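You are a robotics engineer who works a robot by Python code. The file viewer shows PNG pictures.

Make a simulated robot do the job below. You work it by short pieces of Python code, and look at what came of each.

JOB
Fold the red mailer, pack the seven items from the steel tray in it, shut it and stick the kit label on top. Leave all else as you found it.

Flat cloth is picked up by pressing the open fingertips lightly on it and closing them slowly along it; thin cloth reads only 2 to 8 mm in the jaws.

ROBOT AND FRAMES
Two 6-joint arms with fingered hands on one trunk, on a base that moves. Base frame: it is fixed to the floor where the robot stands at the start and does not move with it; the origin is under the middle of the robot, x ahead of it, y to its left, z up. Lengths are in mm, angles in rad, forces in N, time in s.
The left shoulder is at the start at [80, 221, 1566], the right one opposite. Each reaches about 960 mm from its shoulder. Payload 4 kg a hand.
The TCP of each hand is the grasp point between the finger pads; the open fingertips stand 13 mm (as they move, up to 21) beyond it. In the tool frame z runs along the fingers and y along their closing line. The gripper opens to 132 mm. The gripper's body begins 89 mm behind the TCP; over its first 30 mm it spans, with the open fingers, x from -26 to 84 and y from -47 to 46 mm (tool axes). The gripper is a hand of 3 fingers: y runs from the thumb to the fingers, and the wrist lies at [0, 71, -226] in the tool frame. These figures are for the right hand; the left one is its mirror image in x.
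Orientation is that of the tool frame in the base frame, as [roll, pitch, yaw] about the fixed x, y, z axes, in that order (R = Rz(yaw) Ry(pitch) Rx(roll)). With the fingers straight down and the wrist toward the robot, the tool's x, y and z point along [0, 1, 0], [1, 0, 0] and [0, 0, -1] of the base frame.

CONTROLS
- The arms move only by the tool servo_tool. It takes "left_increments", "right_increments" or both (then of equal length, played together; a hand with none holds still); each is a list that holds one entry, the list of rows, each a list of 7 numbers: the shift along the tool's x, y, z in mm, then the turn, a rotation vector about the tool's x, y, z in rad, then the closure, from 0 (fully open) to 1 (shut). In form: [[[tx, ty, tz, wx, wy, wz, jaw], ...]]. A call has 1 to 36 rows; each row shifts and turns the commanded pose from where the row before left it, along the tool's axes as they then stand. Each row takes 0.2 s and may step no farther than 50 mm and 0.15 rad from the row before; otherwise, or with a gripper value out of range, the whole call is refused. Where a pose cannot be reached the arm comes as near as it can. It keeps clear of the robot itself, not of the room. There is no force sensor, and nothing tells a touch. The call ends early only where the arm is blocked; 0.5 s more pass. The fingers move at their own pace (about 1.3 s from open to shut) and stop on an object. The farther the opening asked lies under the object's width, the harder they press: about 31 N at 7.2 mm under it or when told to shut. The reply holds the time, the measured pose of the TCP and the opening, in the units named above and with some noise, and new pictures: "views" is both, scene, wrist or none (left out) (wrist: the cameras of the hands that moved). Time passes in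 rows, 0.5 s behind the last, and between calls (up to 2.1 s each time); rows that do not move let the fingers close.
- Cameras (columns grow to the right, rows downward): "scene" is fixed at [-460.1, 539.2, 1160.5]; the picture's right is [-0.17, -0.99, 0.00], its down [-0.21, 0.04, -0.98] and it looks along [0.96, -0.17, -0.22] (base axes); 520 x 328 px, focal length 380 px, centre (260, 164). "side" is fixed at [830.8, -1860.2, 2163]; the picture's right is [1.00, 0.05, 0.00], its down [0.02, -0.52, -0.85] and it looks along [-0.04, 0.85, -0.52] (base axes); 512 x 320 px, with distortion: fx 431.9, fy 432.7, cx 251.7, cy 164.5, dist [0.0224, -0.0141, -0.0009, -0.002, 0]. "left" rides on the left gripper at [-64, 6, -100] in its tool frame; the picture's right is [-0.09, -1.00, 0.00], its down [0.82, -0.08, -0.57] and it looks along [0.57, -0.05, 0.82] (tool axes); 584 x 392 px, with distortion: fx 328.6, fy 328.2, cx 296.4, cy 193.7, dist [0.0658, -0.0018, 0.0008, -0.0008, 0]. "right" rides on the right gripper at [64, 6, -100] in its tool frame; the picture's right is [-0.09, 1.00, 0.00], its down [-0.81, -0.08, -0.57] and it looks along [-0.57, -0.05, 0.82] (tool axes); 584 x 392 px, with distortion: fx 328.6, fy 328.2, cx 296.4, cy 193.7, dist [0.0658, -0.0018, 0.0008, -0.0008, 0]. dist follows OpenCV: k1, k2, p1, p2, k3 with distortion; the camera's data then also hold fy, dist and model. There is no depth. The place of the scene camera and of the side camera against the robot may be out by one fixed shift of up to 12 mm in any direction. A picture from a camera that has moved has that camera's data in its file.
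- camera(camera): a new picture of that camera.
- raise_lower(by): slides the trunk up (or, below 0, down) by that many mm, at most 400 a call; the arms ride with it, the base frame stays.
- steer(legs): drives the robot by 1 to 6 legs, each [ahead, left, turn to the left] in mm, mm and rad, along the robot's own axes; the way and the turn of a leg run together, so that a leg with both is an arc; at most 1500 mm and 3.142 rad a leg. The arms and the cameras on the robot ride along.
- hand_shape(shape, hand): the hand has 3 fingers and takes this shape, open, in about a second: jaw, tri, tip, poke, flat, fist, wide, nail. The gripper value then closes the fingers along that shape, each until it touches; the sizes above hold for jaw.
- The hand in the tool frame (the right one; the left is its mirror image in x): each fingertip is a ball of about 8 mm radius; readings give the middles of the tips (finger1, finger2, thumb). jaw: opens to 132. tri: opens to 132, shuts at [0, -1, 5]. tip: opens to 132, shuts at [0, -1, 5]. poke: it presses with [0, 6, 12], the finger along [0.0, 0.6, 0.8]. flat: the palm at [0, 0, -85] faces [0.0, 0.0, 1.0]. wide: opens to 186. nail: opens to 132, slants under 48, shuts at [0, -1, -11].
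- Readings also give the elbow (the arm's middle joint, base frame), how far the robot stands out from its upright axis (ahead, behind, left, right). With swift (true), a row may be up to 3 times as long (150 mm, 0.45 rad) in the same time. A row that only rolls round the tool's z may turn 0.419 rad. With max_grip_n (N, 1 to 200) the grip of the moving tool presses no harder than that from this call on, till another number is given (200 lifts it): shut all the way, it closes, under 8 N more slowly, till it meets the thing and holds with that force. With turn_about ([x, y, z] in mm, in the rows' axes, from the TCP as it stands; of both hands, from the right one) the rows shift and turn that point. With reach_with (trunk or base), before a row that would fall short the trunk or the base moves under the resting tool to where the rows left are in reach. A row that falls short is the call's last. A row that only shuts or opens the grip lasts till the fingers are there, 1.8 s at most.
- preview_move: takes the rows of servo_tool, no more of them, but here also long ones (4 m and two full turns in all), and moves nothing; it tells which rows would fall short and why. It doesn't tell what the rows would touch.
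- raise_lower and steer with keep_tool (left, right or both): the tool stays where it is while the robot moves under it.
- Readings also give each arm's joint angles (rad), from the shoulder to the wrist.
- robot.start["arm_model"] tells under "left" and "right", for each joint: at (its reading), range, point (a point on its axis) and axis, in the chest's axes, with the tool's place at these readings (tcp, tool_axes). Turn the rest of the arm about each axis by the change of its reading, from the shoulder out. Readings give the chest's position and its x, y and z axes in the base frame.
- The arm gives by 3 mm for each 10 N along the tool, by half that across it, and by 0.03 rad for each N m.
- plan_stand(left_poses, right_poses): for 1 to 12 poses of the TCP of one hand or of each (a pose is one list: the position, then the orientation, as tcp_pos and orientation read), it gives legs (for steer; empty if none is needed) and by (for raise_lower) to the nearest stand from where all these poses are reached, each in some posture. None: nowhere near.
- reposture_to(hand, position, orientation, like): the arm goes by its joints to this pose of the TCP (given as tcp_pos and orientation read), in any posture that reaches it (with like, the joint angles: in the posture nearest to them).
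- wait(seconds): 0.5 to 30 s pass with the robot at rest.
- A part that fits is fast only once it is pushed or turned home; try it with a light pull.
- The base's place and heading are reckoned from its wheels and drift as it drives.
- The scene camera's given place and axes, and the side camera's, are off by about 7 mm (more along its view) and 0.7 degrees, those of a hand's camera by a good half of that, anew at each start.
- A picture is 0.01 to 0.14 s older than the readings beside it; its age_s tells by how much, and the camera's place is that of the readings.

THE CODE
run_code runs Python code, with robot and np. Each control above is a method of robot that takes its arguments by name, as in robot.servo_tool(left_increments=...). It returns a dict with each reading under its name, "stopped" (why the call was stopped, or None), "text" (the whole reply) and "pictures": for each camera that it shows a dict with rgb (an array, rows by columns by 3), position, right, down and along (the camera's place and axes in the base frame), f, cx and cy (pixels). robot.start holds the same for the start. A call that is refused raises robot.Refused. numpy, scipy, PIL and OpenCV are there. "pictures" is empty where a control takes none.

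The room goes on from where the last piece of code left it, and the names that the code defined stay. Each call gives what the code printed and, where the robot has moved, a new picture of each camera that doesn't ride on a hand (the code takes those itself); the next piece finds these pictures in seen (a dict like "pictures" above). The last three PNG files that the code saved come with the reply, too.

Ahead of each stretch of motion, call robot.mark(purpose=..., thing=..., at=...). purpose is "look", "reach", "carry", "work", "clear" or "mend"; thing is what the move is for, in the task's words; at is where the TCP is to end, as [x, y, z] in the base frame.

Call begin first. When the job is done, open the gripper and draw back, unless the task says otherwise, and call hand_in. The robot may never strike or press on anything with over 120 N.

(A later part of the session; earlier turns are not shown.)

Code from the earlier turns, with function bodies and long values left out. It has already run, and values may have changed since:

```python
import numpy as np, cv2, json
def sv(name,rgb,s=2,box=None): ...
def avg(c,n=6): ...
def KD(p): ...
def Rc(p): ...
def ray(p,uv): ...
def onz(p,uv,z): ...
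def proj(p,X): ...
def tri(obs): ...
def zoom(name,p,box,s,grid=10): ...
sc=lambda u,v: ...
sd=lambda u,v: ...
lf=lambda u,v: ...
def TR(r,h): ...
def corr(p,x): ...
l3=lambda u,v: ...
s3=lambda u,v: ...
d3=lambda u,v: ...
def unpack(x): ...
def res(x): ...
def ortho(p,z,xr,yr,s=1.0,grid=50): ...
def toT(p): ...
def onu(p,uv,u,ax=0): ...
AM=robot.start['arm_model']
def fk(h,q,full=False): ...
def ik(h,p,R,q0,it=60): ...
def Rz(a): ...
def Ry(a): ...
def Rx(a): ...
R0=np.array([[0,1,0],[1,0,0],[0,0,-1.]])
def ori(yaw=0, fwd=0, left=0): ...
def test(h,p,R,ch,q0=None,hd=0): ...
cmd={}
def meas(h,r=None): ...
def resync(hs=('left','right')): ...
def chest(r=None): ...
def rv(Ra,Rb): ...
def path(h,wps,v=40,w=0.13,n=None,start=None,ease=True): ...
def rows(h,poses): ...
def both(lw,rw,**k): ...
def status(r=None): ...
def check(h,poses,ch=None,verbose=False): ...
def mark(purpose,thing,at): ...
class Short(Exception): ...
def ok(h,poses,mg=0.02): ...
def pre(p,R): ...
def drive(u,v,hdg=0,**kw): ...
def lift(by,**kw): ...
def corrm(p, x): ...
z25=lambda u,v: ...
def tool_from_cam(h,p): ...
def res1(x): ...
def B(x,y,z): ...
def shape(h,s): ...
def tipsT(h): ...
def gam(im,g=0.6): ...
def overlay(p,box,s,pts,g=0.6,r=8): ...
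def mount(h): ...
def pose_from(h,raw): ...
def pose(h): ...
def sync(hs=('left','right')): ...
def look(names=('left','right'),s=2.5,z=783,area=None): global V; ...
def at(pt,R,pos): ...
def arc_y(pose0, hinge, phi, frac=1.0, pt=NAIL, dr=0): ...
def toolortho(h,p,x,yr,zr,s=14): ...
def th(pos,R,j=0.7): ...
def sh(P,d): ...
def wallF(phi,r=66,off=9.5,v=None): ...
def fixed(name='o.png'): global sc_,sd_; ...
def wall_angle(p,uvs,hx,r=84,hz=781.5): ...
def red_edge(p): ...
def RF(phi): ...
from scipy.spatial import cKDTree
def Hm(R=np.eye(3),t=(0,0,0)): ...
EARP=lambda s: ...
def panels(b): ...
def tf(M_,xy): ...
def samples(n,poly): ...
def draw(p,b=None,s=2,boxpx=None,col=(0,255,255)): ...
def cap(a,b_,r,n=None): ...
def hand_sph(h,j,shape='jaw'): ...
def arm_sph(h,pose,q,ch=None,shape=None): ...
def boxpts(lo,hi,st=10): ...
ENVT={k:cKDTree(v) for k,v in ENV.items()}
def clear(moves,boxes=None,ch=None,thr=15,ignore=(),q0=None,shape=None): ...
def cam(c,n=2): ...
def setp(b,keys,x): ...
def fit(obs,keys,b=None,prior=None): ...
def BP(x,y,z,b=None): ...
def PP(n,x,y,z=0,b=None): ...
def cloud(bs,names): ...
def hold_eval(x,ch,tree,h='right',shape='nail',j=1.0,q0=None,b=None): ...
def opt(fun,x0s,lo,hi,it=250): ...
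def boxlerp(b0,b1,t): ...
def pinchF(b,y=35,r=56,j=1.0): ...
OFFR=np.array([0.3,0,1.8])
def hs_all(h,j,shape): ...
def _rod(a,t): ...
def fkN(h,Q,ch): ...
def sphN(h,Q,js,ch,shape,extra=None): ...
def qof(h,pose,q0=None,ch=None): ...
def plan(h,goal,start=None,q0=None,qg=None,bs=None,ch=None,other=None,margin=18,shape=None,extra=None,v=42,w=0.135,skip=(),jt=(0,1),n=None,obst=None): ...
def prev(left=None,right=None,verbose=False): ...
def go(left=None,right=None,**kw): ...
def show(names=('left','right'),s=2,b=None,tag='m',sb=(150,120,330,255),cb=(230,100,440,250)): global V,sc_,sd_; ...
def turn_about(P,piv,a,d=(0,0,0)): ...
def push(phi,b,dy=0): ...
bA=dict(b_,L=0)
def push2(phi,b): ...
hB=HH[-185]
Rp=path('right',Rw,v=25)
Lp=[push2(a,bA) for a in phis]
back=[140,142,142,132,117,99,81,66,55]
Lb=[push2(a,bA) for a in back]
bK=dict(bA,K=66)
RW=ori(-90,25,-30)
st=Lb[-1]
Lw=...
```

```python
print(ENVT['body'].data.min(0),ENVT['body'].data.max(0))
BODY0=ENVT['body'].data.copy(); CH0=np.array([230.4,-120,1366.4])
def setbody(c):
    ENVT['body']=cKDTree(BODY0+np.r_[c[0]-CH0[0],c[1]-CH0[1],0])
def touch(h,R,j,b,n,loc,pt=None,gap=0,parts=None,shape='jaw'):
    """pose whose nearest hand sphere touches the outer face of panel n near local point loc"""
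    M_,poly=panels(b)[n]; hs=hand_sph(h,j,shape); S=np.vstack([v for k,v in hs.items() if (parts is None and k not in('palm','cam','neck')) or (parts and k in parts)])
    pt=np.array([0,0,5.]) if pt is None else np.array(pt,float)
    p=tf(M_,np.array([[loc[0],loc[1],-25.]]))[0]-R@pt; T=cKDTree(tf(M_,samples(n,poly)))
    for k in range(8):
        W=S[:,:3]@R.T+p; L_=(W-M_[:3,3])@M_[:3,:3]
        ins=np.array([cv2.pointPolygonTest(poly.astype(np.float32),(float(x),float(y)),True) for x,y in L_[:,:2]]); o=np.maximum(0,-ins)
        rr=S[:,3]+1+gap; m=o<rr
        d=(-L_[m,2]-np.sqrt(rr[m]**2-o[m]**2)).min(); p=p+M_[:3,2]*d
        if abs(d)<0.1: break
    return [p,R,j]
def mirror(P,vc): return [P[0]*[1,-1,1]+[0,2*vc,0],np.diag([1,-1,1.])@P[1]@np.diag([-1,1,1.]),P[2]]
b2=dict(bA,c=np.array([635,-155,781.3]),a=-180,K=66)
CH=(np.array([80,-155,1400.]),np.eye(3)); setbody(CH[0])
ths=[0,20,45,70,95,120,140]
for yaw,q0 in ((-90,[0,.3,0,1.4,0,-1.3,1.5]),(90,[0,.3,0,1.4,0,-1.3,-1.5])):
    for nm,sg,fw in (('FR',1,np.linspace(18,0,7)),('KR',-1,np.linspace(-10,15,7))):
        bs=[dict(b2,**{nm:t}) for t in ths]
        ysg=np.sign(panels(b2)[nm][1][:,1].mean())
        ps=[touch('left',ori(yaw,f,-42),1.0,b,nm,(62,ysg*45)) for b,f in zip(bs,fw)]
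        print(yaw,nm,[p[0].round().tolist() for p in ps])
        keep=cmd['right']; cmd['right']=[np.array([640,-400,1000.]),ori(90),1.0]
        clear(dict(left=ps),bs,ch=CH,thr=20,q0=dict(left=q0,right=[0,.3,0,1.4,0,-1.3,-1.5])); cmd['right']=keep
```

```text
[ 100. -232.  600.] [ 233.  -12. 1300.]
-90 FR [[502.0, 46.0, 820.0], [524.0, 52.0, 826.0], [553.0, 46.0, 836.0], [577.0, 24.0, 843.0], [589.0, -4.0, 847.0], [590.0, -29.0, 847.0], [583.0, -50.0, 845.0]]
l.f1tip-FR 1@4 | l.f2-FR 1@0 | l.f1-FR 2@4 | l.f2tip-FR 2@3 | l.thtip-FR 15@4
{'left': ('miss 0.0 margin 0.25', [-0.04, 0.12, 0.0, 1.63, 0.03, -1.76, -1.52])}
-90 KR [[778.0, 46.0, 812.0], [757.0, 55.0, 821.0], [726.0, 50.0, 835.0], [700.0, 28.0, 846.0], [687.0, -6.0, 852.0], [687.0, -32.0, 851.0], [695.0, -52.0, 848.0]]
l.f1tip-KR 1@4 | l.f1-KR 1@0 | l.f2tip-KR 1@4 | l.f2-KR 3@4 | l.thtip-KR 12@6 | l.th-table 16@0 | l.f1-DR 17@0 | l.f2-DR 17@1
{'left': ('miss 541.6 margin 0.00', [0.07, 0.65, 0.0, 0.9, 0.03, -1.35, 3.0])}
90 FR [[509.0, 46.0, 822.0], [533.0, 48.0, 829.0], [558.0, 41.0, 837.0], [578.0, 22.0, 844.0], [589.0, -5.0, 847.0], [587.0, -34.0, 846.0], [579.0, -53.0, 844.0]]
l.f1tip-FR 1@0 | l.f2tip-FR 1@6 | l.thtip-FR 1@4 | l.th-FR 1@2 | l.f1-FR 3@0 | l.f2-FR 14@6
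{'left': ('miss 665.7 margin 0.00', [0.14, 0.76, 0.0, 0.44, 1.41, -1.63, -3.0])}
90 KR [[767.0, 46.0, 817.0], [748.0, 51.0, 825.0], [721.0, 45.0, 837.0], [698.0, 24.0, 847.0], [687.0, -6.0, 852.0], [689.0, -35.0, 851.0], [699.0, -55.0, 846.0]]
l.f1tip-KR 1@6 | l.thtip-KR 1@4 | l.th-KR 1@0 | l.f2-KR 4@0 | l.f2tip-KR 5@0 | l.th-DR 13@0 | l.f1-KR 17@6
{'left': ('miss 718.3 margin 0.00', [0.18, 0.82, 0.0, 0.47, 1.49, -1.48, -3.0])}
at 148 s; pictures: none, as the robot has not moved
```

```python
def seed(h,P,ch):
    best=None
    for r in (-2.6,-1.5,0,1.5,2.6):
      for w in (0,1.0):
        c,Rch=ch; q,ep,er=ik(h,Rch.T@(P[0]-c),Rch.T@P[1],[0,.2,0,1.5,w,-1.2,r]); e=ep+er*300+(q[5]>0)*5+abs(q[4])*.3
        if best is None or e<best[0]: best=(e,q)
    return best[1]
def clr(moves,boxes,ch,other=None,thr=20,shape=None,ignore=()):
    mv=dict(moves)
    if other: mv.update({h:[P] for h,P in other.items()})
    setbody(ch[0]); return clear(mv,boxes,ch=ch,thr=thr,q0={h:seed(h,mv[h][0],ch) for h in mv},shape=shape or dict(left='jaw',right='jaw'),ignore=ignore)
HOLD=[np.array([625,-195,794.]),ori(90,8,28),1.0]
for yaw in (-90,90):
    for nm,sg,fw in (('FR',1,np.linspace(18,0,7)),('KR',-1,np.linspace(-10,15,7))):
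        bs=[dict(b2,**{nm:t}) for t in ths]
        ysg=np.sign(panels(b2)[nm][1][:,1].mean())
        ps=[touch('left',ori(yaw,f,-42),1.0,b,nm,(62,ysg*45)) for b,f in zip(bs,fw)]
        print(yaw,nm); clr(dict(left=ps),bs,CH,dict(right=HOLD))
b3=dict(b2,FR=70,KR=70)
def wallpath(yaw):
    pt=np.array([0,-74.5,5]) if yaw>0 else np.array([0,74.5,5]); ps=[];bs=[]
    for S,fw,y in ((0,55,86),(15,55,82),(35,50,74),(60,40,55),(88,25,30)):
        b=dict(b3,SR=S,FR=max(70,S),KR=max(70,S)); R=ori(yaw,fw,0); ps.append([at(pt,R,PP('SR',66,y,-10.5,b)),R,0.0]); bs.append(b)
    for I,fw,j in ((0,15,0),(30,10,0),(60,5,0),(90,0,.1),(120,0,.35),(150,0,.62),(178,0,.92)):
        b=dict(b3,SR=90,IR=I,FR=90,KR=90,F=np.interp(I,[30,90],[72,90]),K=np.interp(I,[30,90],[66,90])); R=ori(yaw,fw,0); p_=pt*[1,0,1]+[0,np.sign(pt[1])*(66*(1-j)+8.5),0]
        ps.append([at(p_,R,PP('IR',55,0,-9.5,b)),R,j]); bs.append(b)
    return ps,bs
for yaw in (-90,90):
    ps,bs=wallpath(yaw); print(yaw,[p[0].round().tolist() for p in ps])
    for z in (1400,1480):
        clr(dict(left=ps),bs,(np.array([80,-155,z]),np.eye(3)),dict(right=HOLD))
```

```text
-90 FR
r.thtip-base -4@0 | l.f1tip-FR 1@4 | l.f2-FR 1@0 | l.f1-FR 2@4 | l.f2tip-FR 2@3 | r.f1tip-base 2@0 | r.th-base 4@6 | r.th-table 4@0 | r.f2tip-base 6@6 | r.cam-F 13@6 | l.thtip-FR 15@4
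{'left': ('miss 0.0 margin 0.25', [-0.04, 0.12, 0.0, 1.63, 0.03, -1.76, -1.52]), 'right': ('miss 0.0 margin 0.42', [-0.3, 0.21, 0.0, 1.42, -0.23, -1.59, -1.2])}
-90 KR
r.thtip-base -4@0 | l.f1tip-KR 1@4 | l.f1-KR 1@0 | l.f2tip-KR 1@4 | r.f1tip-base 2@0 | l.f2-KR 3@4 | r.th-base 4@6 | r.th-table 4@0 | r.f2tip-base 6@6 | l.thtip-KR 12@6 | r.cam-F 13@6 | l.th-table 16@0 | l.f1-DR 17@0 | l.f2-DR 17@1
{'left': ('miss 44.8 margin 0.40', [-0.05, 0.27, 0.0, 1.42, 0.01, -1.5, -1.35]), 'right': ('miss 0.0 margin 0.42', [-0.3, 0.21, 0.0, 1.42, -0.23, -1.59, -1.2])}
90 FR
r.thtip-base -4@0 | l.f1tip-FR 1@0 | l.f2tip-FR 1@6 | l.thtip-FR 1@4 | l.th-FR 1@2 | r.f1tip-base 2@0 | l.f1-FR 3@0 | r.th-base 4@6 | r.th-table 4@0 | r.f2tip-base 6@6 | r.cam-F 13@6 | l.f2-FR 14@6
{'left': ('miss 0.0 margin 0.14', [0.19, 0.15, 0.0, 1.32, 1.41, -1.75, 1.44]), 'right': ('miss 0.0 margin 0.42', [-0.3, 0.21, 0.0, 1.42, -0.23, -1.59, -1.2])}
90 KR
r.thtip-base -4@0 | l.f1tip-KR 1@6 | l.thtip-KR 1@4 | l.th-KR 1@0 | r.f1tip-base 2@0 | l.f2-KR 4@0 | r.th-base 4@6 | r.th-table 4@0 | l.f2tip-KR 5@0 | r.f2tip-base 6@6 | l.th-DR 13@0 | r.cam-F 13@6 | l.f1-KR 17@6
{'left': ('miss 99.6 margin 0.09', [0.16, 0.34, 0.0, 1.05, 1.46, -1.51, 1.2]), 'right': ('miss 0.0 margin 0.42', [-0.3, 0.21, 0.0, 1.42, -0.23, -1.59, -1.2])}
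-90 [[545.0, 125.0, 774.0], [549.0, 125.0, 791.0], [557.0, 119.0, 814.0], [577.0, 101.0, 837.0], [603.0, 72.0, 851.0], [634.0, 69.0, 930.0], [634.0, 38.0, 927.0], [635.0, 13.0, 910.0], [635.0, -8.0, 883.0], [635.0, -23.0, 853.0], [635.0, -24.0, 827.0], [635.0, -20.0, 814.0]]
l.f1-sR -9@3 | l.f2-sR -9@3 | l.f2-IR -8@3 | l.f1-SR -7@3 | l.f1-IR -7@3 | l.f2tip-SR -7@2 | l.f2tip-sR -7@3 | l.f2tip-IR -6@3 | l.f2-SR -5@3 | r.thtip-base -4@0 | r.cam-F -4@8 | l.f1tip-SR -1@3 | l.f1tip-IR 0@6 | l.thtip-SR 1@11 | l.f1tip-sR 2@4 | r.f1tip-base 2@0 | l.f2-FR 3@4 | l.f1-FR 4@4 | r.th-base 4@11 | r.th-table 4@0 | l.f1tip-bar 5@0 | l.f2tip-FR 5@4 | l.thtip-FR 5@11 | l.thtip-KR 5@11 | l.f1tip-FR 6@4 | r.f2tip-base 6@11 | l.f2tip-KR 7@11 | l.thtip-IR 10@11 | l.th-SR 12@11 | l.f1tip-KR 13@11 | l.th-FR 15@11 | l.th-KR 15@11 | l.f2-KR 17@11 | l.thtip-bar 17@0 | l.palm-IR 17@3 | l.f1tip-base 19@11 | l.f2tip-base 19@11
{'left': ('miss 0.0 margin 0.06', [-0.32, 0.34, 0.0, 1.28, -0.68, -1.81, -1.36]), 'right': ('miss 0.0 margin 0.42', [-0.3, 0.21, 0.0, 1.42, -0.23, -1.59, -1.2])}
l.f1-sR -9@3 | l.f2-sR -9@3 | l.f2-IR -8@3 | l.f1-SR -7@3 | l.f1-IR -7@3 | l.f2tip-SR -7@2 | l.f2tip-sR -7@3 | l.f2tip-IR -6@3 | l.f2-SR -5@3 | r.thtip-base -4@0 | r.cam-F -4@8 | l.f1tip-SR -1@3 | l.f1tip-IR 0@6 | l.thtip-SR 1@11 | l.f1tip-sR 2@4 | r.f1tip-base 2@0 | l.f2-FR 3@4 | l.f1-FR 4@4 | r.th-base 4@11 | r.th-table 4@0 | l.f1tip-bar 5@0 | l.f2tip-FR 5@4 | l.thtip-FR 5@11 | l.thtip-KR 5@11 | l.f1tip-FR 6@4 | r.f2tip-base 6@11 | l.f2tip-KR 7@11 | l.thtip-IR 10@11 | l.th-SR 12@11 | l.f1tip-KR 13@11 | l.th-FR 15@11 | l.th-KR 15@11 | l.f2-KR 17@11 | l.thtip-bar 17@0 | l.palm-IR 17@3 | l.f1tip-base 19@11 | l.f2tip-base 19@11
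{'left': ('miss 0.0 margin 0.23', [-0.32, 0.39, 0.0, 0.96, -0.66, -1.6, -1.19]), 'right': ('miss 0.0 margin 0.66', [-0.3, 0.25, 0.0, 1.12, -0.24, -1.34, -1.14])}
90 [[545.0, 125.0, 774.0], [549.0, 125.0, 791.0], [557.0, 119.0, 814.0], [577.0, 101.0, 837.0], [603.0, 72.0, 851.0], [634.0, 69.0, 930.0], [634.0, 38.0, 927.0], [635.0, 13.0, 910.0], [635.0, -8.0, 883.0], [635.0, -23.0, 853.0], [635.0, -24.0, 827.0], [635.0, -20.0, 814.0]]
l.th-SR -9@2 | l.th-IR -9@3 | l.th-sR -8@3 | l.thtip-SR -7@2 | l.thtip-sR -6@3 | r.thtip-base -4@0 | r.cam-F -4@8 | l.elbow-body -1@1 | l.thtip-IR 0@3 | l.f1tip-SR 1@11 | l.f2tip-SR 1@11 | r.f1tip-base 2@0 | l.f1tip-KR 4@11 | l.f2tip-FR 4@11 | l.th-FR 4@4 | r.th-base 4@11 | r.th-table 4@0 | l.thtip-FR 5@4 | l.f2tip-bar 6@0 | l.cam-DR 6@8 | r.f2tip-base 6@11 | l.thtip-KR 7@11 | l.cam-L 8@10 | l.f1tip-IR 10@11 | l.f2tip-IR 10@11 | l.f1tip-FR 12@11 | l.f1-SR 12@11 | l.f2tip-KR 12@11 | l.f2-SR 12@11 | l.f1-KR 15@11 | l.f2-FR 15@11 | l.thtip-bar 16@0 | l.th-KR 17@11 | l.palm-IR 18@3 | l.f1-FR 19@11 | l.f2-KR 19@11 | l.thtip-base 19@11
{'left': ('miss 0.0 margin 0.18', [-0.03, 0.27, 0.0, 1.38, 0.7, -1.61, 1.65]), 'right': ('miss 0.0 margin 0.42', [-0.3, 0.21, 0.0, 1.42, -0.23, -1.59, -1.2])}
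l.th-SR -9@2 | l.th-IR -9@3 | l.th-sR -8@3 | l.thtip-SR -7@2 | l.thtip-sR -6@3 | r.thtip-base -4@0 | r.cam-F -4@8 | l.thtip-IR 0@3 | l.f1tip-SR 1@11 | l.f2tip-SR 1@11 | r.f1tip-base 2@0 | l.f1tip-KR 4@11 | l.f2tip-FR 4@11 | l.th-FR 4@4 | r.th-base 4@11 | r.th-table 4@0 | l.thtip-FR 5@4 | l.f2tip-bar 6@0 | l.cam-DR 6@8 | r.f2tip-base 6@11 | l.thtip-KR 7@11 | l.cam-L 8@10 | l.f1tip-IR 10@11 | l.f2tip-IR 10@11 | l.f1tip-FR 12@11 | l.f1-SR 12@11 | l.f2tip-KR 12@11 | l.f2-SR 12@11 | l.f1-KR 15@11 | l.f2-FR 15@11 | l.thtip-bar 16@0 | l.th-KR 17@11 | l.palm-IR 18@3 | l.f1-FR 19@11 | l.f2-KR 19@11 | l.thtip-base 19@11
{'left': ('miss 0.0 margin 0.35', [-0.03, 0.31, 0.0, 1.09, 0.71, -1.42, 1.49]), 'right': ('miss 0.0 margin 0.66', [-0.3, 0.25, 0.0, 1.12, -0.24, -1.34, -1.14])}
at 148 s; pictures: none, as the robot has not moved
```

```python
def pinchJ(b,y,r=52,j=1.0,yaw=179):
    R=Rz(b['a'])@ori(yaw)@Rx(-(90-b['F'])); return [at(np.array([0,-.5,4.5]),R,PP('F',r,y,0,b))-OFFR,R,j]
def boxenv(bs,keys=('post','stand','tray','body')):
    best={}
    for i,b in enumerate(bs):
        for n,(M_,poly) in panels(b).items():
            X_=tf(M_,samples(n,poly)[::3])
            for k in keys:
                d=ENVT[k].query(X_)[0].min()
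                if d<best.get(k,(1e9,))[0]: best[k]=(round(d),n,i)
    print(best)
CHn=chest(); setbody(CHn[0])
LWAIT=[np.array([560,210,880.]),ori(-90,18,-42),1.0]
for y in (-30,-60,-90):
    print(y); clr(dict(right=[pinchJ(bK,y,120,0),pinchJ(bK,y,52,0.5),pinchJ(bK,y)]),[bK],CHn,dict(left=LWAIT),thr=45)
CH=(np.array([130,-140,1367.]),np.eye(3))
bS=dict(bK,c=bK['c']+[-99,-20,0])
def turnboxes(b0,b1,n):
    out=[]
    for t in np.linspace(0,1,n+1)[1:]:
        s=min(1,t*3.0); out.append(dict(b0,c=b0['c']+(b1['c']-b0['c'])*np.array([s*.6+.4*t,t,0]),a=b0['a']+(b1['a']-b0['a'])*t))
    return out
bs=turnboxes(bS,b2,24)
for z in (1367,1440):
    clr(dict(right=[pinchJ(b,-60) for b in bs]),bs,(np.array([130,-140,z]),np.eye(3)),dict(left=[LWAIT[0]+[-99,-20,z-1367],LWAIT[1],1.0]),thr=60)
boxenv(bs)
```

```text
-30
r.elbow-T -38@1 | r.upper-T -3@2 | r.f2tip-F 0@2 | r.thtip-F 0@2 | r.fore-T 0@2 | r.f1tip-F 1@2 | r.elbow-L 8@1 | r.f1-F 11@2 | r.f2-F 11@2 | r.th-F 11@2 | r.elbow-DR 12@1 | l.elbow-body 19@2 | r.fore-L 20@2 | r.fore-DR 22@1 | r.upper-L 25@2 | r.upper-DR 27@1 | l.upper-body 32@2 | l.fore-body 35@2 | r.th-table 38@1 | r.f1tip-base 42@2 | r.f2tip-base 42@2 | r.thtip-base 42@2
{'right': ('miss 0.0 margin 0.26', [-0.21, 0.61, 0.0, 1.03, -0.16, -1.29, -2.71]), 'left': ('miss 0.0 margin 0.22', [0.83, -0.26, 0.0, 2.21, 0.18, -1.79, -2.13])}
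-60
r.elbow-T -26@1 | r.f2tip-F 0@2 | r.thtip-F 0@2 | r.f1tip-F 1@2 | r.elbow-L 6@1 | r.upper-T 8@1 | r.fore-T 10@2 | r.elbow-DR 10@2 | r.f1-F 11@2 | r.f2-F 11@2 | r.th-F 11@2 | r.fore-DR 17@1 | l.elbow-body 19@2 | r.fore-L 20@2 | r.upper-DR 25@1 | r.upper-L 28@2 | l.upper-body 32@2 | l.fore-body 35@2 | r.th-table 38@1 | r.f1tip-base 42@2 | r.f2tip-base 42@2 | r.thtip-base 42@2
{'right': ('miss 0.0 margin 0.21', [-0.17, 0.57, 0.0, 1.1, -0.14, -1.31, -2.76]), 'left': ('miss 0.0 margin 0.22', [0.83, -0.26, 0.0, 2.21, 0.18, -1.79, -2.13])}
-90
r.elbow-T -12@1 | r.f2tip-F 0@2 | r.thtip-F 0@2 | r.f1tip-F 1@2 | r.elbow-L 10@2 | r.elbow-DR 10@1 | r.f1-F 11@2 | r.f2-F 11@2 | r.th-F 11@2 | r.fore-DR 13@1 | l.elbow-body 19@2 | r.fore-T 20@1 | r.upper-T 22@2 | r.fore-L 24@1 | r.upper-DR 25@1 | r.f1tip-FR 27@2 | r.f1-FR 30@2 | l.upper-body 32@2 | l.fore-body 35@2 | r.upper-L 35@2 | r.thtip-FR 38@2 | r.th-table 38@1 | r.th-FR 40@2 | r.f1tip-base 42@2 | r.f2tip-base 42@2 | r.thtip-base 42@2
{'right': ('miss 0.0 margin 0.16', [-0.12, 0.54, 0.0, 1.15, -0.12, -1.32, -2.81]), 'left': ('miss 0.0 margin 0.22', [0.83, -0.26, 0.0, 2.21, 0.18, -1.79, -2.13])}
r.f1tip-F 0@13 | r.f2tip-F 0@23 | r.thtip-F 0@0 | r.elbow-DR 5@1 | r.f2-F 10@13 | r.elbow-T 10@0 | r.f1-F 11@23 | r.th-F 11@12 | r.fore-DR 18@0 | l.elbow-body 19@23 | r.elbow-L 19@0 | r.upper-DR 22@0 | l.upper-body 33@23 | l.fore-body 36@23 | r.fore-L 41@0 | r.f1tip-base 42@16 | r.f2tip-base 42@4 | r.thtip-base 42@9 | r.fore-T 42@0 | r.upper-T 44@0 | r.upper-L 48@0 | r.th-table 49@10 | r.elbow-body 55@18 | r.f1tip-FR 56@16 | r.palm-F 56@6 | r.f1-FR 57@18 | r.cam-F 57@23 | r.cam-FR 59@18
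{'right': ('miss 99.4 margin 0.00', [-0.69, 0.11, 0.0, 1.79, 0.31, -2.01, 0.85]), 'left': ('miss 0.0 margin 0.22', [0.82, -0.26, 0.0, 2.21, 0.18, -1.79, -2.13])}
r.f1tip-F 0@13 | r.f2tip-F 0@23 | r.thtip-F 0@0 | r.f2-F 10@13 | r.f1-F 11@23 | r.th-F 11@12 | l.elbow-body 19@23 | l.upper-body 33@23 | r.elbow-T 33@0 | l.fore-body 36@23 | r.f1tip-base 42@16 | r.f2tip-base 42@4 | r.thtip-base 42@9 | r.th-table 49@10 | r.elbow-body 52@16 | r.f1tip-FR 56@16 | r.palm-F 56@6 | r.f1-FR 57@18 | r.cam-F 57@23 | r.cam-FR 59@18
{'right': ('miss 25.1 margin 0.00', [-0.69, 0.09, 0.0, 1.59, 0.28, -1.97, 0.78]), 'left': ('miss 0.0 margin 0.22', [0.82, -0.26, 0.0, 2.21, 0.18, -1.79, -2.13])}
{'post': (38, 'IR', 2), 'stand': (32, 'IL', 5), 'tray': (28, 'IR', 22), 'body': (188, 'IR', 13)}
at 148 s; pictures: none, as the robot has not moved
```

```python
def pinchJ(b,y,r=52,j=1.0,dt=0):
    R=Rz(b['a'])@ori(179)@Rx(-(90-b['F']+dt)); return [at(np.array([0,-.5,4.5]),R,PP('F',r,y,0,b))-OFFR,R,j]
for z in (1420,1450):
  for y,dt in ((-105,0),(-105,10),(-80,10)):
    print(z,y,dt); clr(dict(right=[pinchJ(bK,y,110,0,dt),pinchJ(bK,y,52,0.5,dt),pinchJ(bK,y,dt=dt)]),[bK],(np.array([229,-119.5,z]),np.eye(3)),dict(left=[LWAIT[0]+[0,0,50],LWAIT[1],1.]),thr=30,ignore=('F',))
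print('end')
for u,z in ((130,1420),(130,1450),(150,1420),(150,1450)):
    ch=(np.array([u,-140,z]),np.eye(3)); print(u,z)
    clr(dict(right=[pinchJ(b,-105,dt=15) for b in bs[12:]]),bs[12:],ch,dict(left=[LWAIT[0]+[u-229,-20,z-1367],LWAIT[1],1.0]),thr=30,ignore=('F',))
    P=touch('left',ori(-90,-3,-42),1.0,b2,'KR',(62,np.sign(panels(b2)['KR'][1][:,1].mean())*35)); print(P[0].round())
    clr(dict(left=[P,[np.array([548,50,772.]),ori(-90,55,-15),1.0],[np.array([635,69,930.]),ori(-90,15,0),0.],[np.array([635,13,910.]),ori(-90,10,0),0.]]),[b2],ch,dict(right=HOLD),thr=12,ignore=('base',))
```

```text
1420 -105 0
r.elbow-T 6@2 | r.f1tip-FR 13@2 | l.elbow-body 18@2 | r.f1-FR 18@2 | r.thtip-FR 23@2 | r.th-FR 27@2
{'right': ('miss 0.0 margin 0.16', [-0.09, 0.53, 0.0, 1.01, -0.12, -1.17, -2.82]), 'left': ('miss 0.0 margin 0.23', [0.82, -0.26, 0.0, 2.2, 0.18, -1.78, -2.13])}
1420 -105 10
r.f1tip-FR 13@2 | r.f1-FR 16@2 | l.elbow-body 18@2 | r.thtip-FR 23@2 | r.th-FR 28@2 | r.th-table 28@1
{'right': ('miss 0.0 margin 0.13', [-0.07, 0.71, 0.0, 0.68, -0.06, -1.19, -2.85]), 'left': ('miss 0.0 margin 0.23', [0.82, -0.26, 0.0, 2.2, 0.18, -1.78, -2.13])}
1420 -80 10
l.elbow-body 18@2 | r.th-table 28@1
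{'right': ('miss 0.0 margin 0.18', [-0.11, 0.75, 0.0, 0.61, -0.07, -1.16, -2.81]), 'left': ('miss 0.0 margin 0.23', [0.82, -0.26, 0.0, 2.2, 0.18, -1.78, -2.13])}
1450 -105 0
l.elbow-body 11@0 | r.f1tip-FR 13@2 | r.f1-FR 18@2 | r.thtip-FR 23@2 | l.upper-body 25@0 | r.th-FR 27@2 | r.elbow-T 27@1 | l.fore-body 28@0
{'right': ('miss 0.0 margin 0.17', [-0.09, 0.55, 0.0, 0.88, -0.13, -1.07, -2.81]), 'left': ('miss 0.0 margin 0.32', [0.82, -0.28, 0.0, 2.13, 0.18, -1.69, -2.15])}
1450 -105 10
l.elbow-body 11@0 | r.f1tip-FR 13@2 | r.f1-FR 16@2 | r.thtip-FR 23@2 | l.upper-body 25@0 | l.fore-body 28@0 | r.th-FR 28@2 | r.th-table 28@1
{'right': ('miss 0.0 margin 0.14', [-0.07, 0.8, 0.0, 0.43, -0.07, -1.02, -2.84]), 'left': ('miss 0.0 margin 0.32', [0.82, -0.28, 0.0, 2.13, 0.18, -1.69, -2.15])}
1450 -80 10
l.elbow-body 11@0 | l.upper-body 25@0 | l.fore-body 28@0 | r.th-table 28@1
{'right': ('miss 1.1 margin 0.18', [-0.11, 0.9, 0.0, 0.21, -0.08, -0.91, -2.78]), 'left': ('miss 0.0 margin 0.32', [0.82, -0.28, 0.0, 2.13, 0.18, -1.69, -2.15])}
end
130 1420
r.f1tip-FR 12@0 | r.f1-FR 14@0 | l.elbow-body 19@0 | r.thtip-FR 23@0 | r.th-FR 29@6
{'right': ('miss 0.0 margin 0.15', [-0.88, 0.06, 0.0, 1.66, 0.11, -1.8, 0.92]), 'left': ('miss 0.0 margin 0.22', [0.82, -0.26, 0.0, 2.21, 0.18, -1.79, -2.13])}
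[781.  46. 800.]
l.f2-FR -9@1 | l.f2tip-SR -7@1 | l.f2tip-FR -3@1 | l.th-SR 0@1 | l.th-sR 0@1 | l.f1-KR 1@0 | l.thtip-SR 1@1 | l.th-IR 1@1 | l.thtip-sR 2@1 | l.th-FR 2@1 | l.f1-SR 3@1 | l.f2-SR 3@1 | l.thtip-FR 3@1 | l.thtip-IR 3@1 | l.f1tip-SR 4@1 | l.f1-FR 4@1 | l.th-table 4@0 | r.th-table 4@0 | l.f1tip-FR 6@1 | l.f1tip-bar 7@1
{'left': ('miss 0.0 margin 0.09', [-0.34, 0.11, 0.0, 1.8, -0.76, -1.92, -1.43]), 'right': ('miss 0.0 margin 0.44', [-0.31, 0.07, 0.0, 1.54, -0.23, -1.57, -1.19])}
130 1450
r.f1tip-FR 12@0 | r.f1-FR 14@0 | l.elbow-body 19@11 | r.thtip-FR 23@0 | r.th-FR 29@6
{'right': ('miss 0.0 margin 0.24', [-0.88, 0.06, 0.0, 1.57, 0.11, -1.71, 0.91]), 'left': ('miss 0.0 margin 0.22', [0.82, -0.26, 0.0, 2.21, 0.18, -1.79, -2.13])}
[781.  46. 800.]
l.f2-FR -9@1 | l.f2tip-SR -7@1 | l.f2tip-FR -3@1 | l.th-SR 0@1 | l.th-sR 0@1 | l.f1-KR 1@0 | l.thtip-SR 1@1 | l.th-IR 1@1 | l.thtip-sR 2@1 | l.th-FR 2@1 | l.f1-SR 3@1 | l.f2-SR 3@1 | l.thtip-FR 3@1 | l.thtip-IR 3@1 | l.f1tip-SR 4@1 | l.f1-FR 4@1 | l.th-table 4@0 | r.th-table 4@0 | l.f1tip-FR 6@1 | l.f1tip-bar 7@1
{'left': ('miss 14.4 margin 0.15', [-0.34, 0.1, 0.0, 1.73, -0.74, -1.86, -1.37]), 'right': ('miss 0.0 margin 0.52', [-0.31, 0.08, 0.0, 1.44, -0.23, -1.48, -1.17])}
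150 1420
r.f1tip-FR 12@0 | r.f1-FR 14@0 | l.elbow-body 19@0 | r.thtip-FR 23@0 | r.th-FR 29@6
{'right': ('miss 0.0 margin 0.16', [-0.92, 0.02, 0.0, 1.7, 0.11, -1.8, 0.96]), 'left': ('miss 0.0 margin 0.22', [0.82, -0.26, 0.0, 2.21, 0.18, -1.79, -2.13])}
[781.  46. 800.]
l.f2-FR -9@1 | l.f2tip-SR -7@1 | l.f2tip-FR -3@1 | l.th-SR 0@1 | l.th-sR 0@1 | l.f1-KR 1@0 | l.thtip-SR 1@1 | l.th-IR 1@1 | l.thtip-sR 2@1 | l.th-FR 2@1 | l.f1-SR 3@1 | l.f2-SR 3@1 | l.thtip-FR 3@1 | l.thtip-IR 3@1 | l.f1tip-SR 4@1 | l.f1-FR 4@1 | l.th-table 4@0 | r.th-table 4@0 | l.f1tip-FR 6@1 | l.f1tip-bar 7@1
{'left': ('miss 0.0 margin 0.07', [-0.36, 0.06, 0.0, 1.86, -0.77, -1.94, -1.43]), 'right': ('miss 0.0 margin 0.43', [-0.32, 0.02, 0.0, 1.6, -0.23, -1.58, -1.18])}
150 1450
r.f1tip-FR 12@0 | r.f1-FR 14@0 | l.elbow-body 19@11 | r.thtip-FR 23@0 | r.th-FR 29@6
{'right': ('miss 0.0 margin 0.25', [-0.92, 0.02, 0.0, 1.61, 0.11, -1.71, 0.95]), 'left': ('miss 0.0 margin 0.22', [0.82, -0.26, 0.0, 2.21, 0.18, -1.79, -2.13])}
[781.  46. 800.]
l.f2-FR -9@1 | l.f2tip-SR -7@1 | l.f2tip-FR -3@1 | l.th-SR 0@1 | l.th-sR 0@1 | l.f1-KR 1@0 | l.thtip-SR 1@1 | l.th-IR 1@1 | l.thtip-sR 2@1 | l.th-FR 2@1 | l.f1-SR 3@1 | l.f2-SR 3@1 | l.thtip-FR 3@1 | l.thtip-IR 3@1 | l.f1tip-SR 4@1 | l.f1-FR 4@1 | l.th-table 4@0 | r.th-table 4@0 | l.f1tip-FR 6@1 | l.f1tip-bar 7@1
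{'left': ('miss 0.0 margin 0.13', [-0.36, 0.05, 0.0, 1.79, -0.75, -1.88, -1.37]), 'right': ('miss 0.0 margin 0.51', [-0.32, 0.03, 0.0, 1.5, -0.24, -1.5, -1.16])}
at 148 s; pictures: none, as the robot has not moved
```

```python
setbody(chest()[0])
LW0=[np.array([575,215,850.]),ori(-90,12,-45),1.0]
st=Lb[-1]
Lw=path('left',[(st[0]+[-12,45,0],None,0.15),([548,-70,822],ori(-90,8,-80),0.6),([562,100,838],ori(-90,10,-60),1.0),LW0],start=st,v=48)
L1=Lb+Lw; print(len(L1))
Rup=path('right',[(cmd['right'][0]+[-18,3,42],None,1.0)],v=14)
R1=[cmd['right']]*(len(Lb)+3)+Rup
clear(dict(left=L1,right=R1),[dict(bA,K=max(a,66)) for a in back]+[bK],thr=25)
print(prev(left=L1,right=R1))
```

```text
29
l.elbow-body -10@23 | r.f1-table -7@0 | r.f1tip-SR -6@0 | r.f1-SR -6@11 | r.cam-IR -6@0 | r.cam-table -5@11 | r.thtip-SR 0@0 | l.f1tip-L 1@7 | l.f2tip-K 1@0 | l.f1tip-K 2@7 | l.f1tip-DR 6@7 | r.f2tip-SR 7@0 | r.th-FR 7@0 | r.th-SR 9@11 | r.th-table 9@0 | l.th-bar 10@20 | r.palm-KR 10@0 | l.f1-L 11@7 | r.f2-SR 11@0 | r.f2-table 12@11 | l.f1tip-KR 13@7 | l.f2tip-L 13@7 | l.f2-K 13@1 | r.f1-KR 13@2 | r.f2-KR 13@1 | l.f1-K 15@6 | l.thtip-bar 15@18 | r.th-sR 15@11 | l.f2-L 16@7 | r.thtip-FR 17@0 | r.thtip-sR 17@0 | r.th-IR 18@0 | r.neck-KR 18@3 | r.f2-DR 19@2 | l.f2tip-KR 20@0 | l.upper-body 21@24 | r.thtip-IR 22@0 | l.f2tip-DR 23@7 | r.f1-sR 23@11 | l.f1-DR 24@7 | l.fore-body 24@24
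{'left': ('miss 0.0 margin 0.19', [0.78, -0.17, 0.0, 2.04, 0.17, -1.81, -2.16]), 'right': ('miss 0.0 margin 0.26', [0.24, -0.19, 0.0, 1.76, 0.43, -0.46, -2.62])}
left hand would fall short: row 23, 24, 25, 26, 27, 28, 29 (row 23: the arm would meet the robot's body; short by 22.0 mm and 0.052 rad; another posture of the arm reaches the last pose; with reach_with the robot looks for a place from which the rows are in reach)
False
at 150 s; pictures: scene, side
```

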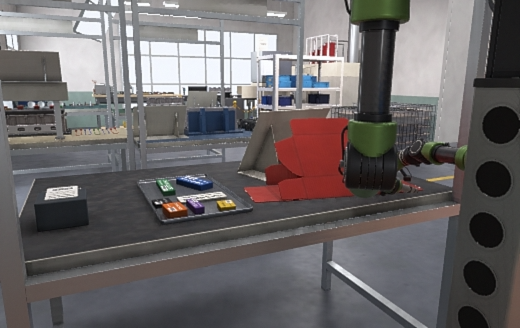

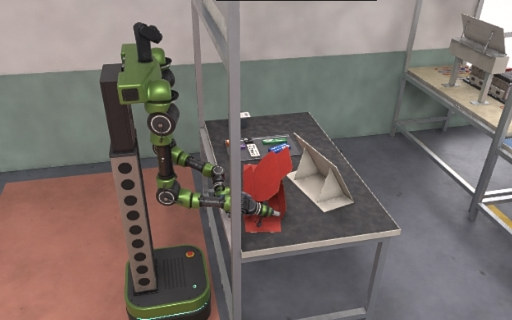

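```python
for fw,du in ((-5,0),(-12,0),(-12,15)):
    LW0=[np.array([590+du,205,865.]),ori(-90,fw+10,-42),1.0]
    Lw=path('left',[(st[0]+[-10,45,5],None,0.15),([552+du,-70,835],ori(-90,fw+6,-80),0.6),([575+du,100,850],ori(-90,fw,-58),1.0),LW0],start=st,v=48)
    print(fw,du,len(Lw)); clear(dict(left=Lw),[bK],thr=28,ignore=('SR','IR','sR','FR','base'))
```

```text
-5 0 20
r.f1-table -7@0 | r.cam-table -5@19 | r.th-table 9@0 | r.f2-table 12@19 | l.elbow-body 14@13 | l.th-bar 19@10 | l.thtip-bar 24@9
{'left': ('miss 0.0 margin 0.02', [0.65, -0.1, 0.0, 2.04, 0.07, -1.91, -2.14])}
-12 0 20
r.f1-table -7@0 | r.cam-table -5@19 | r.th-table 9@0 | r.f2-table 12@19 | l.th-bar 17@10 | l.thtip-bar 24@9 | l.elbow-body 25@12
{'left': ('miss 13.9 margin 0.00', [0.61, -0.04, 0.0, 1.98, 0.01, -1.98, -2.19])}
-12 15 20
r.f1-table -7@0 | r.cam-table -5@19 | r.th-table 9@0 | l.th-table 10@13 | r.f2-table 12@19 | l.th-bar 15@9 | l.palm-table 20@11 | l.thtip-bar 21@8
{'left': ('miss 12.3 margin 0.00', [0.58, -0.01, 0.0, 1.95, 0.01, -1.98, -2.17])}
at 150 s; pictures: none, as the robot has not moved
```

```python
LW0=[np.array([585,205,840.]),ori(-90,8,-48),1.0]
Lw=path('left',[(st[0]+[-10,45,8],None,0.2),([552,-70,842],ori(-90,-3,-78),0.7),([572,100,845],ori(-90,-8,-60),1.0),LW0],start=st,v=48)
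L1=Lb+Lw
clear(dict(left=Lw),[bK],thr=28,ignore=('SR','IR','sR','FR','base'))
if prev(left=L1,right=R1):
    mark('work','red mailer: last degrees of the back wall crease',Lb[1][0])
    go(left=L1[:3],quiet=False)
    mark('clear','red mailer: back wall creased',LW0[0])
    go(left=L1[3:],right=R1[3:],quiet=False)
    box=bK
    show()
```

```text
r.f1-table -7@0 | r.cam-table -5@19 | r.th-table 9@0 | r.f2-table 12@19 | l.elbow-body 20@13
{'left': ('miss 0.0 margin 0.02', [0.73, -0.12, 0.0, 1.95, 0.17, -1.84, -2.16])}
{"left joints allow a turn about the tool's z of": [4.014, -1.571]}
left [ 640.6 -302.8  824.2] err [0.6 0.5 3.4] rot [ 0.2 -0.8  0.6] gap 131.6 q [-0.63 -0.13  0.    1.52  1.3  -0.98 -0.02]
right [ 804.9 -352.3  791.6] err [-0.1 -1.9  9.9] rot [ 0.3  0.2 -0.4] gap 0.0 q [ 0.24 -0.14  0.    1.63  0.49 -0.39 -2.68]
t 154.2 chest [ 228.9 -119.8 1367. ] stopped None
0 [ 631. -301.  824.] [-0.63 -0.14  0.    1.51  1.32 -1.   -0.07] 0 0.0 elb [295. 109. 990.] wr [560. -85. 888.]
1 [ 617. -297.  824.] [-0.64 -0.17  0.    1.52  1.34 -0.99 -0.17] 0 0.0 elb [286. 116. 991.] wr [547. -78. 881.]
2 [ 601. -292.  820.] [-0.64 -0.2   0.    1.51  1.37 -0.98 -0.3 ] 0 0.0 elb [277. 124. 992.] wr [533. -70. 869.]
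3 [ 584. -285.  818.] [-0.65 -0.23  0.    1.55  1.31 -1.   -0.31] 0 0.0 elb [266. 132. 993.] wr [523. -63. 873.]
4 [ 564. -278.  815.] [-0.66 -0.28  0.    1.6   1.25 -1.01 -0.32] 0 0.0 elb [253. 142. 996.] wr [508. -56. 877.]
5 [ 549. -264.  808.] [-0.65 -0.32  0.    1.63  1.22 -1.02 -0.35] 0 0.0 elb [241. 151. 999.] wr [496. -44. 875.]
6 [ 544. -246.  812.] [-0.6  -0.36  0.    1.67  1.22 -1.07 -0.37] 0 0.0 elb [ 227.  156. 1002.] wr [492. -26. 878.]
7 [ 539. -217.  817.] [-0.49 -0.41  0.    1.72  1.2  -1.17 -0.42] 0 0.0 elb [ 204.  156. 1008.] wr [487.   4. 884.]
8 [ 539. -198.  820.] [-0.38 -0.42  0.    1.74  1.14 -1.28 -0.54] 0 0.0 elb [ 197.  146. 1009.] wr [496.  25. 889.]
9 [ 539. -182.  824.] [-0.29 -0.42  0.    1.76  1.07 -1.38 -0.66] 0 0.0 elb [ 193.  136. 1008.] wr [504.  41. 895.]
10 [ 540. -169.  827.] [-0.22 -0.41  0.    1.77  1.01 -1.45 -0.78] 0 0.0 elb [ 193.  128. 1008.] wr [512.  53. 901.]
11 [ 541. -159.  830.] [-0.17 -0.4   0.    1.79  0.95 -1.5  -0.89] 0 0.0 elb [ 196.  121. 1007.] wr [520.  64. 907.]
12 [ 542. -149.  832.] [-0.13 -0.39  0.    1.8   0.9  -1.54 -1.01] 0 0.0 elb [ 199.  115. 1005.] wr [528.  73. 914.]
13 [ 543. -139.  835.] [-0.09 -0.38  0.    1.81  0.85 -1.58 -1.12] 0 0.0 elb [ 203.  111. 1004.] wr [536.  81. 922.]
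14 [ 545. -128.  837.] [-0.05 -0.37  0.    1.83  0.8  -1.6  -1.23] 0 0.0 elb [ 207.  107. 1003.] wr [543.  89. 929.]
15 [ 547. -116.  838.] [-0.01 -0.35  0.    1.84  0.75 -1.63 -1.35] 0 0.0 elb [ 211.  103. 1002.] wr [549.  98. 937.]
16 [ 549. -102.  840.] [ 0.04 -0.34  0.    1.86  0.71 -1.65 -1.48] 0 0.0 elb [ 216.   98. 1001.] wr [555. 110. 945.]
17 [551. -84. 841.] [ 0.09 -0.33  0.    1.87  0.67 -1.67 -1.62] 0 0.0 elb [ 221.   94. 1000.] wr [561. 124. 953.]
18 [553. -60. 842.] [ 0.16 -0.31  0.    1.89  0.62 -1.72 -1.73] 0 0.0 elb [228.  89. 998.] wr [567. 142. 964.]
19 [557. -22. 843.] [ 0.25 -0.27  0.    1.91  0.53 -1.82 -1.8 ] 0 0.0 elb [243.  85. 996.] wr [576. 170. 981.]
20 [563.  27. 844.] [ 0.36 -0.22  0.    1.91  0.43 -1.92 -1.91] 0 0.0 elb [265.  86. 993.] wr [587. 207. 997.]
21 [569.  76. 845.] [ 0.45 -0.15  0.    1.89  0.33 -1.99 -2.02] 0 0.0 elb [288.  93. 991.] wr [ 598.  242. 1011.]
22 [574. 117. 845.] [ 0.53 -0.12  0.    1.89  0.25 -1.99 -2.1 ] 0 0.0 elb [300.  98. 990.] wr [ 596.  271. 1023.]
23 [579. 154. 844.] [ 0.62 -0.12  0.    1.92  0.21 -1.94 -2.13] 0 0.0 elb [300.  97. 990.] wr [ 579.  295. 1033.]
24 [583. 189. 841.] [ 0.7  -0.12  0.    1.94  0.18 -1.88 -2.15] 0 0.0 elb [301.  97. 990.] wr [ 562.  315. 1040.]
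25 [585. 205. 840.] [ 0.74 -0.12  0.    1.95  0.17 -1.84 -2.16] 0 0.0 elb [300.  96. 990.] wr [ 554.  324. 1042.]
left 26 rows; ik miss 0.0 limit margin 0.02 max dq 0.14 post axis dist 236 q end [ 0.74 -0.12  0.    1.95  0.17 -1.84 -2.16] elb [300.  96. 990.] wr [ 554.  324. 1042.]
Traceback (most recent call last):
  File "code82", line 9, in <module>
    go(left=L1[3:],right=R1[3:],quiet=False)
    ~~^^^^^^^^^^^^^^^^^^^^^^^^^^^^^^^^^^^^^^
  File "code54", line 14, in go
    return _go(left=left,right=right,**kw)
  File "code13", line 7, in go
    if not ok(h,D[h]): check(h,D[h],verbose=True); raise Short('plan not ok for '+h)
                                                   ^^^^^^^^^^^^^^^^^^^^^^^^^^^^^^^^^
Short: plan not ok for left
at 155 s; pictures: scene, side
```

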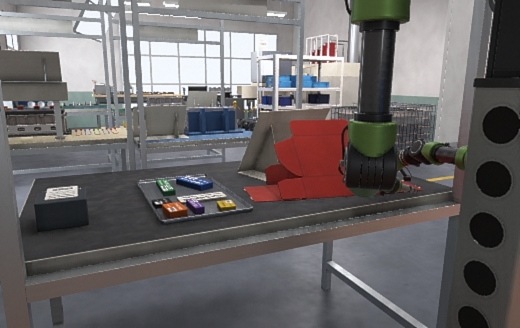

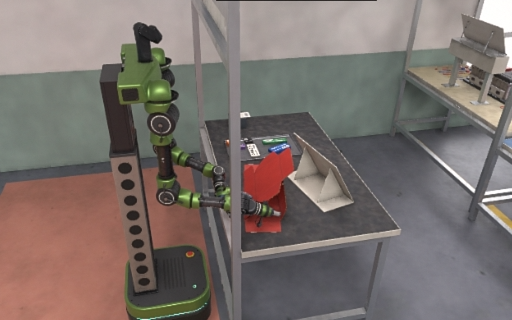

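```python
Lw=path('left',[(st[0]+[-10,45,8],None,0.2),([552,-70,842],ori(-90,-3,-78),0.7),([574,100,838],ori(-90,-5,-62),1.0),LW0],start=st,v=48)
L1=Lb[3:]+Lw
clear(dict(left=Lw),[bK],thr=28,ignore=('SR','IR','sR','FR','base'))
mark('clear','red mailer: back wall creased',LW0[0])
go(left=L1,right=R1[3:],quiet=False)
box=bK
show()
```

```text
r.f1-table -7@0 | r.cam-table -5@20 | r.th-table 9@0 | r.f2-table 12@20 | l.elbow-body 18@14
{'left': ('miss 0.0 margin 0.06', [0.74, -0.12, 0.0, 1.95, 0.17, -1.84, -2.16])}
{"left joints allow a turn about the tool's z of": [0.873, -0.175], "right joints allow a turn about the tool's z of": [5.934, 0.0]}
left [586.5 203.8 839.1] err [ 1.5 -1.2 -0.9] rot [-0.2  0.1  0. ] gap 0.0 q [ 0.75 -0.13  0.    1.96  0.18 -1.84 -2.17]
right [ 787.7 -345.9  826.2] err [0.6 1.4 2.5] rot [-0.  -0.1  0.1] gap 0.0 q [ 0.24 -0.21  0.    1.79  0.41 -0.47 -2.6 ]
t 163.2 chest [ 233.7 -120.7 1367.2] stopped None
at 169 s; pictures: scene, side, m1.png, m2.png
```

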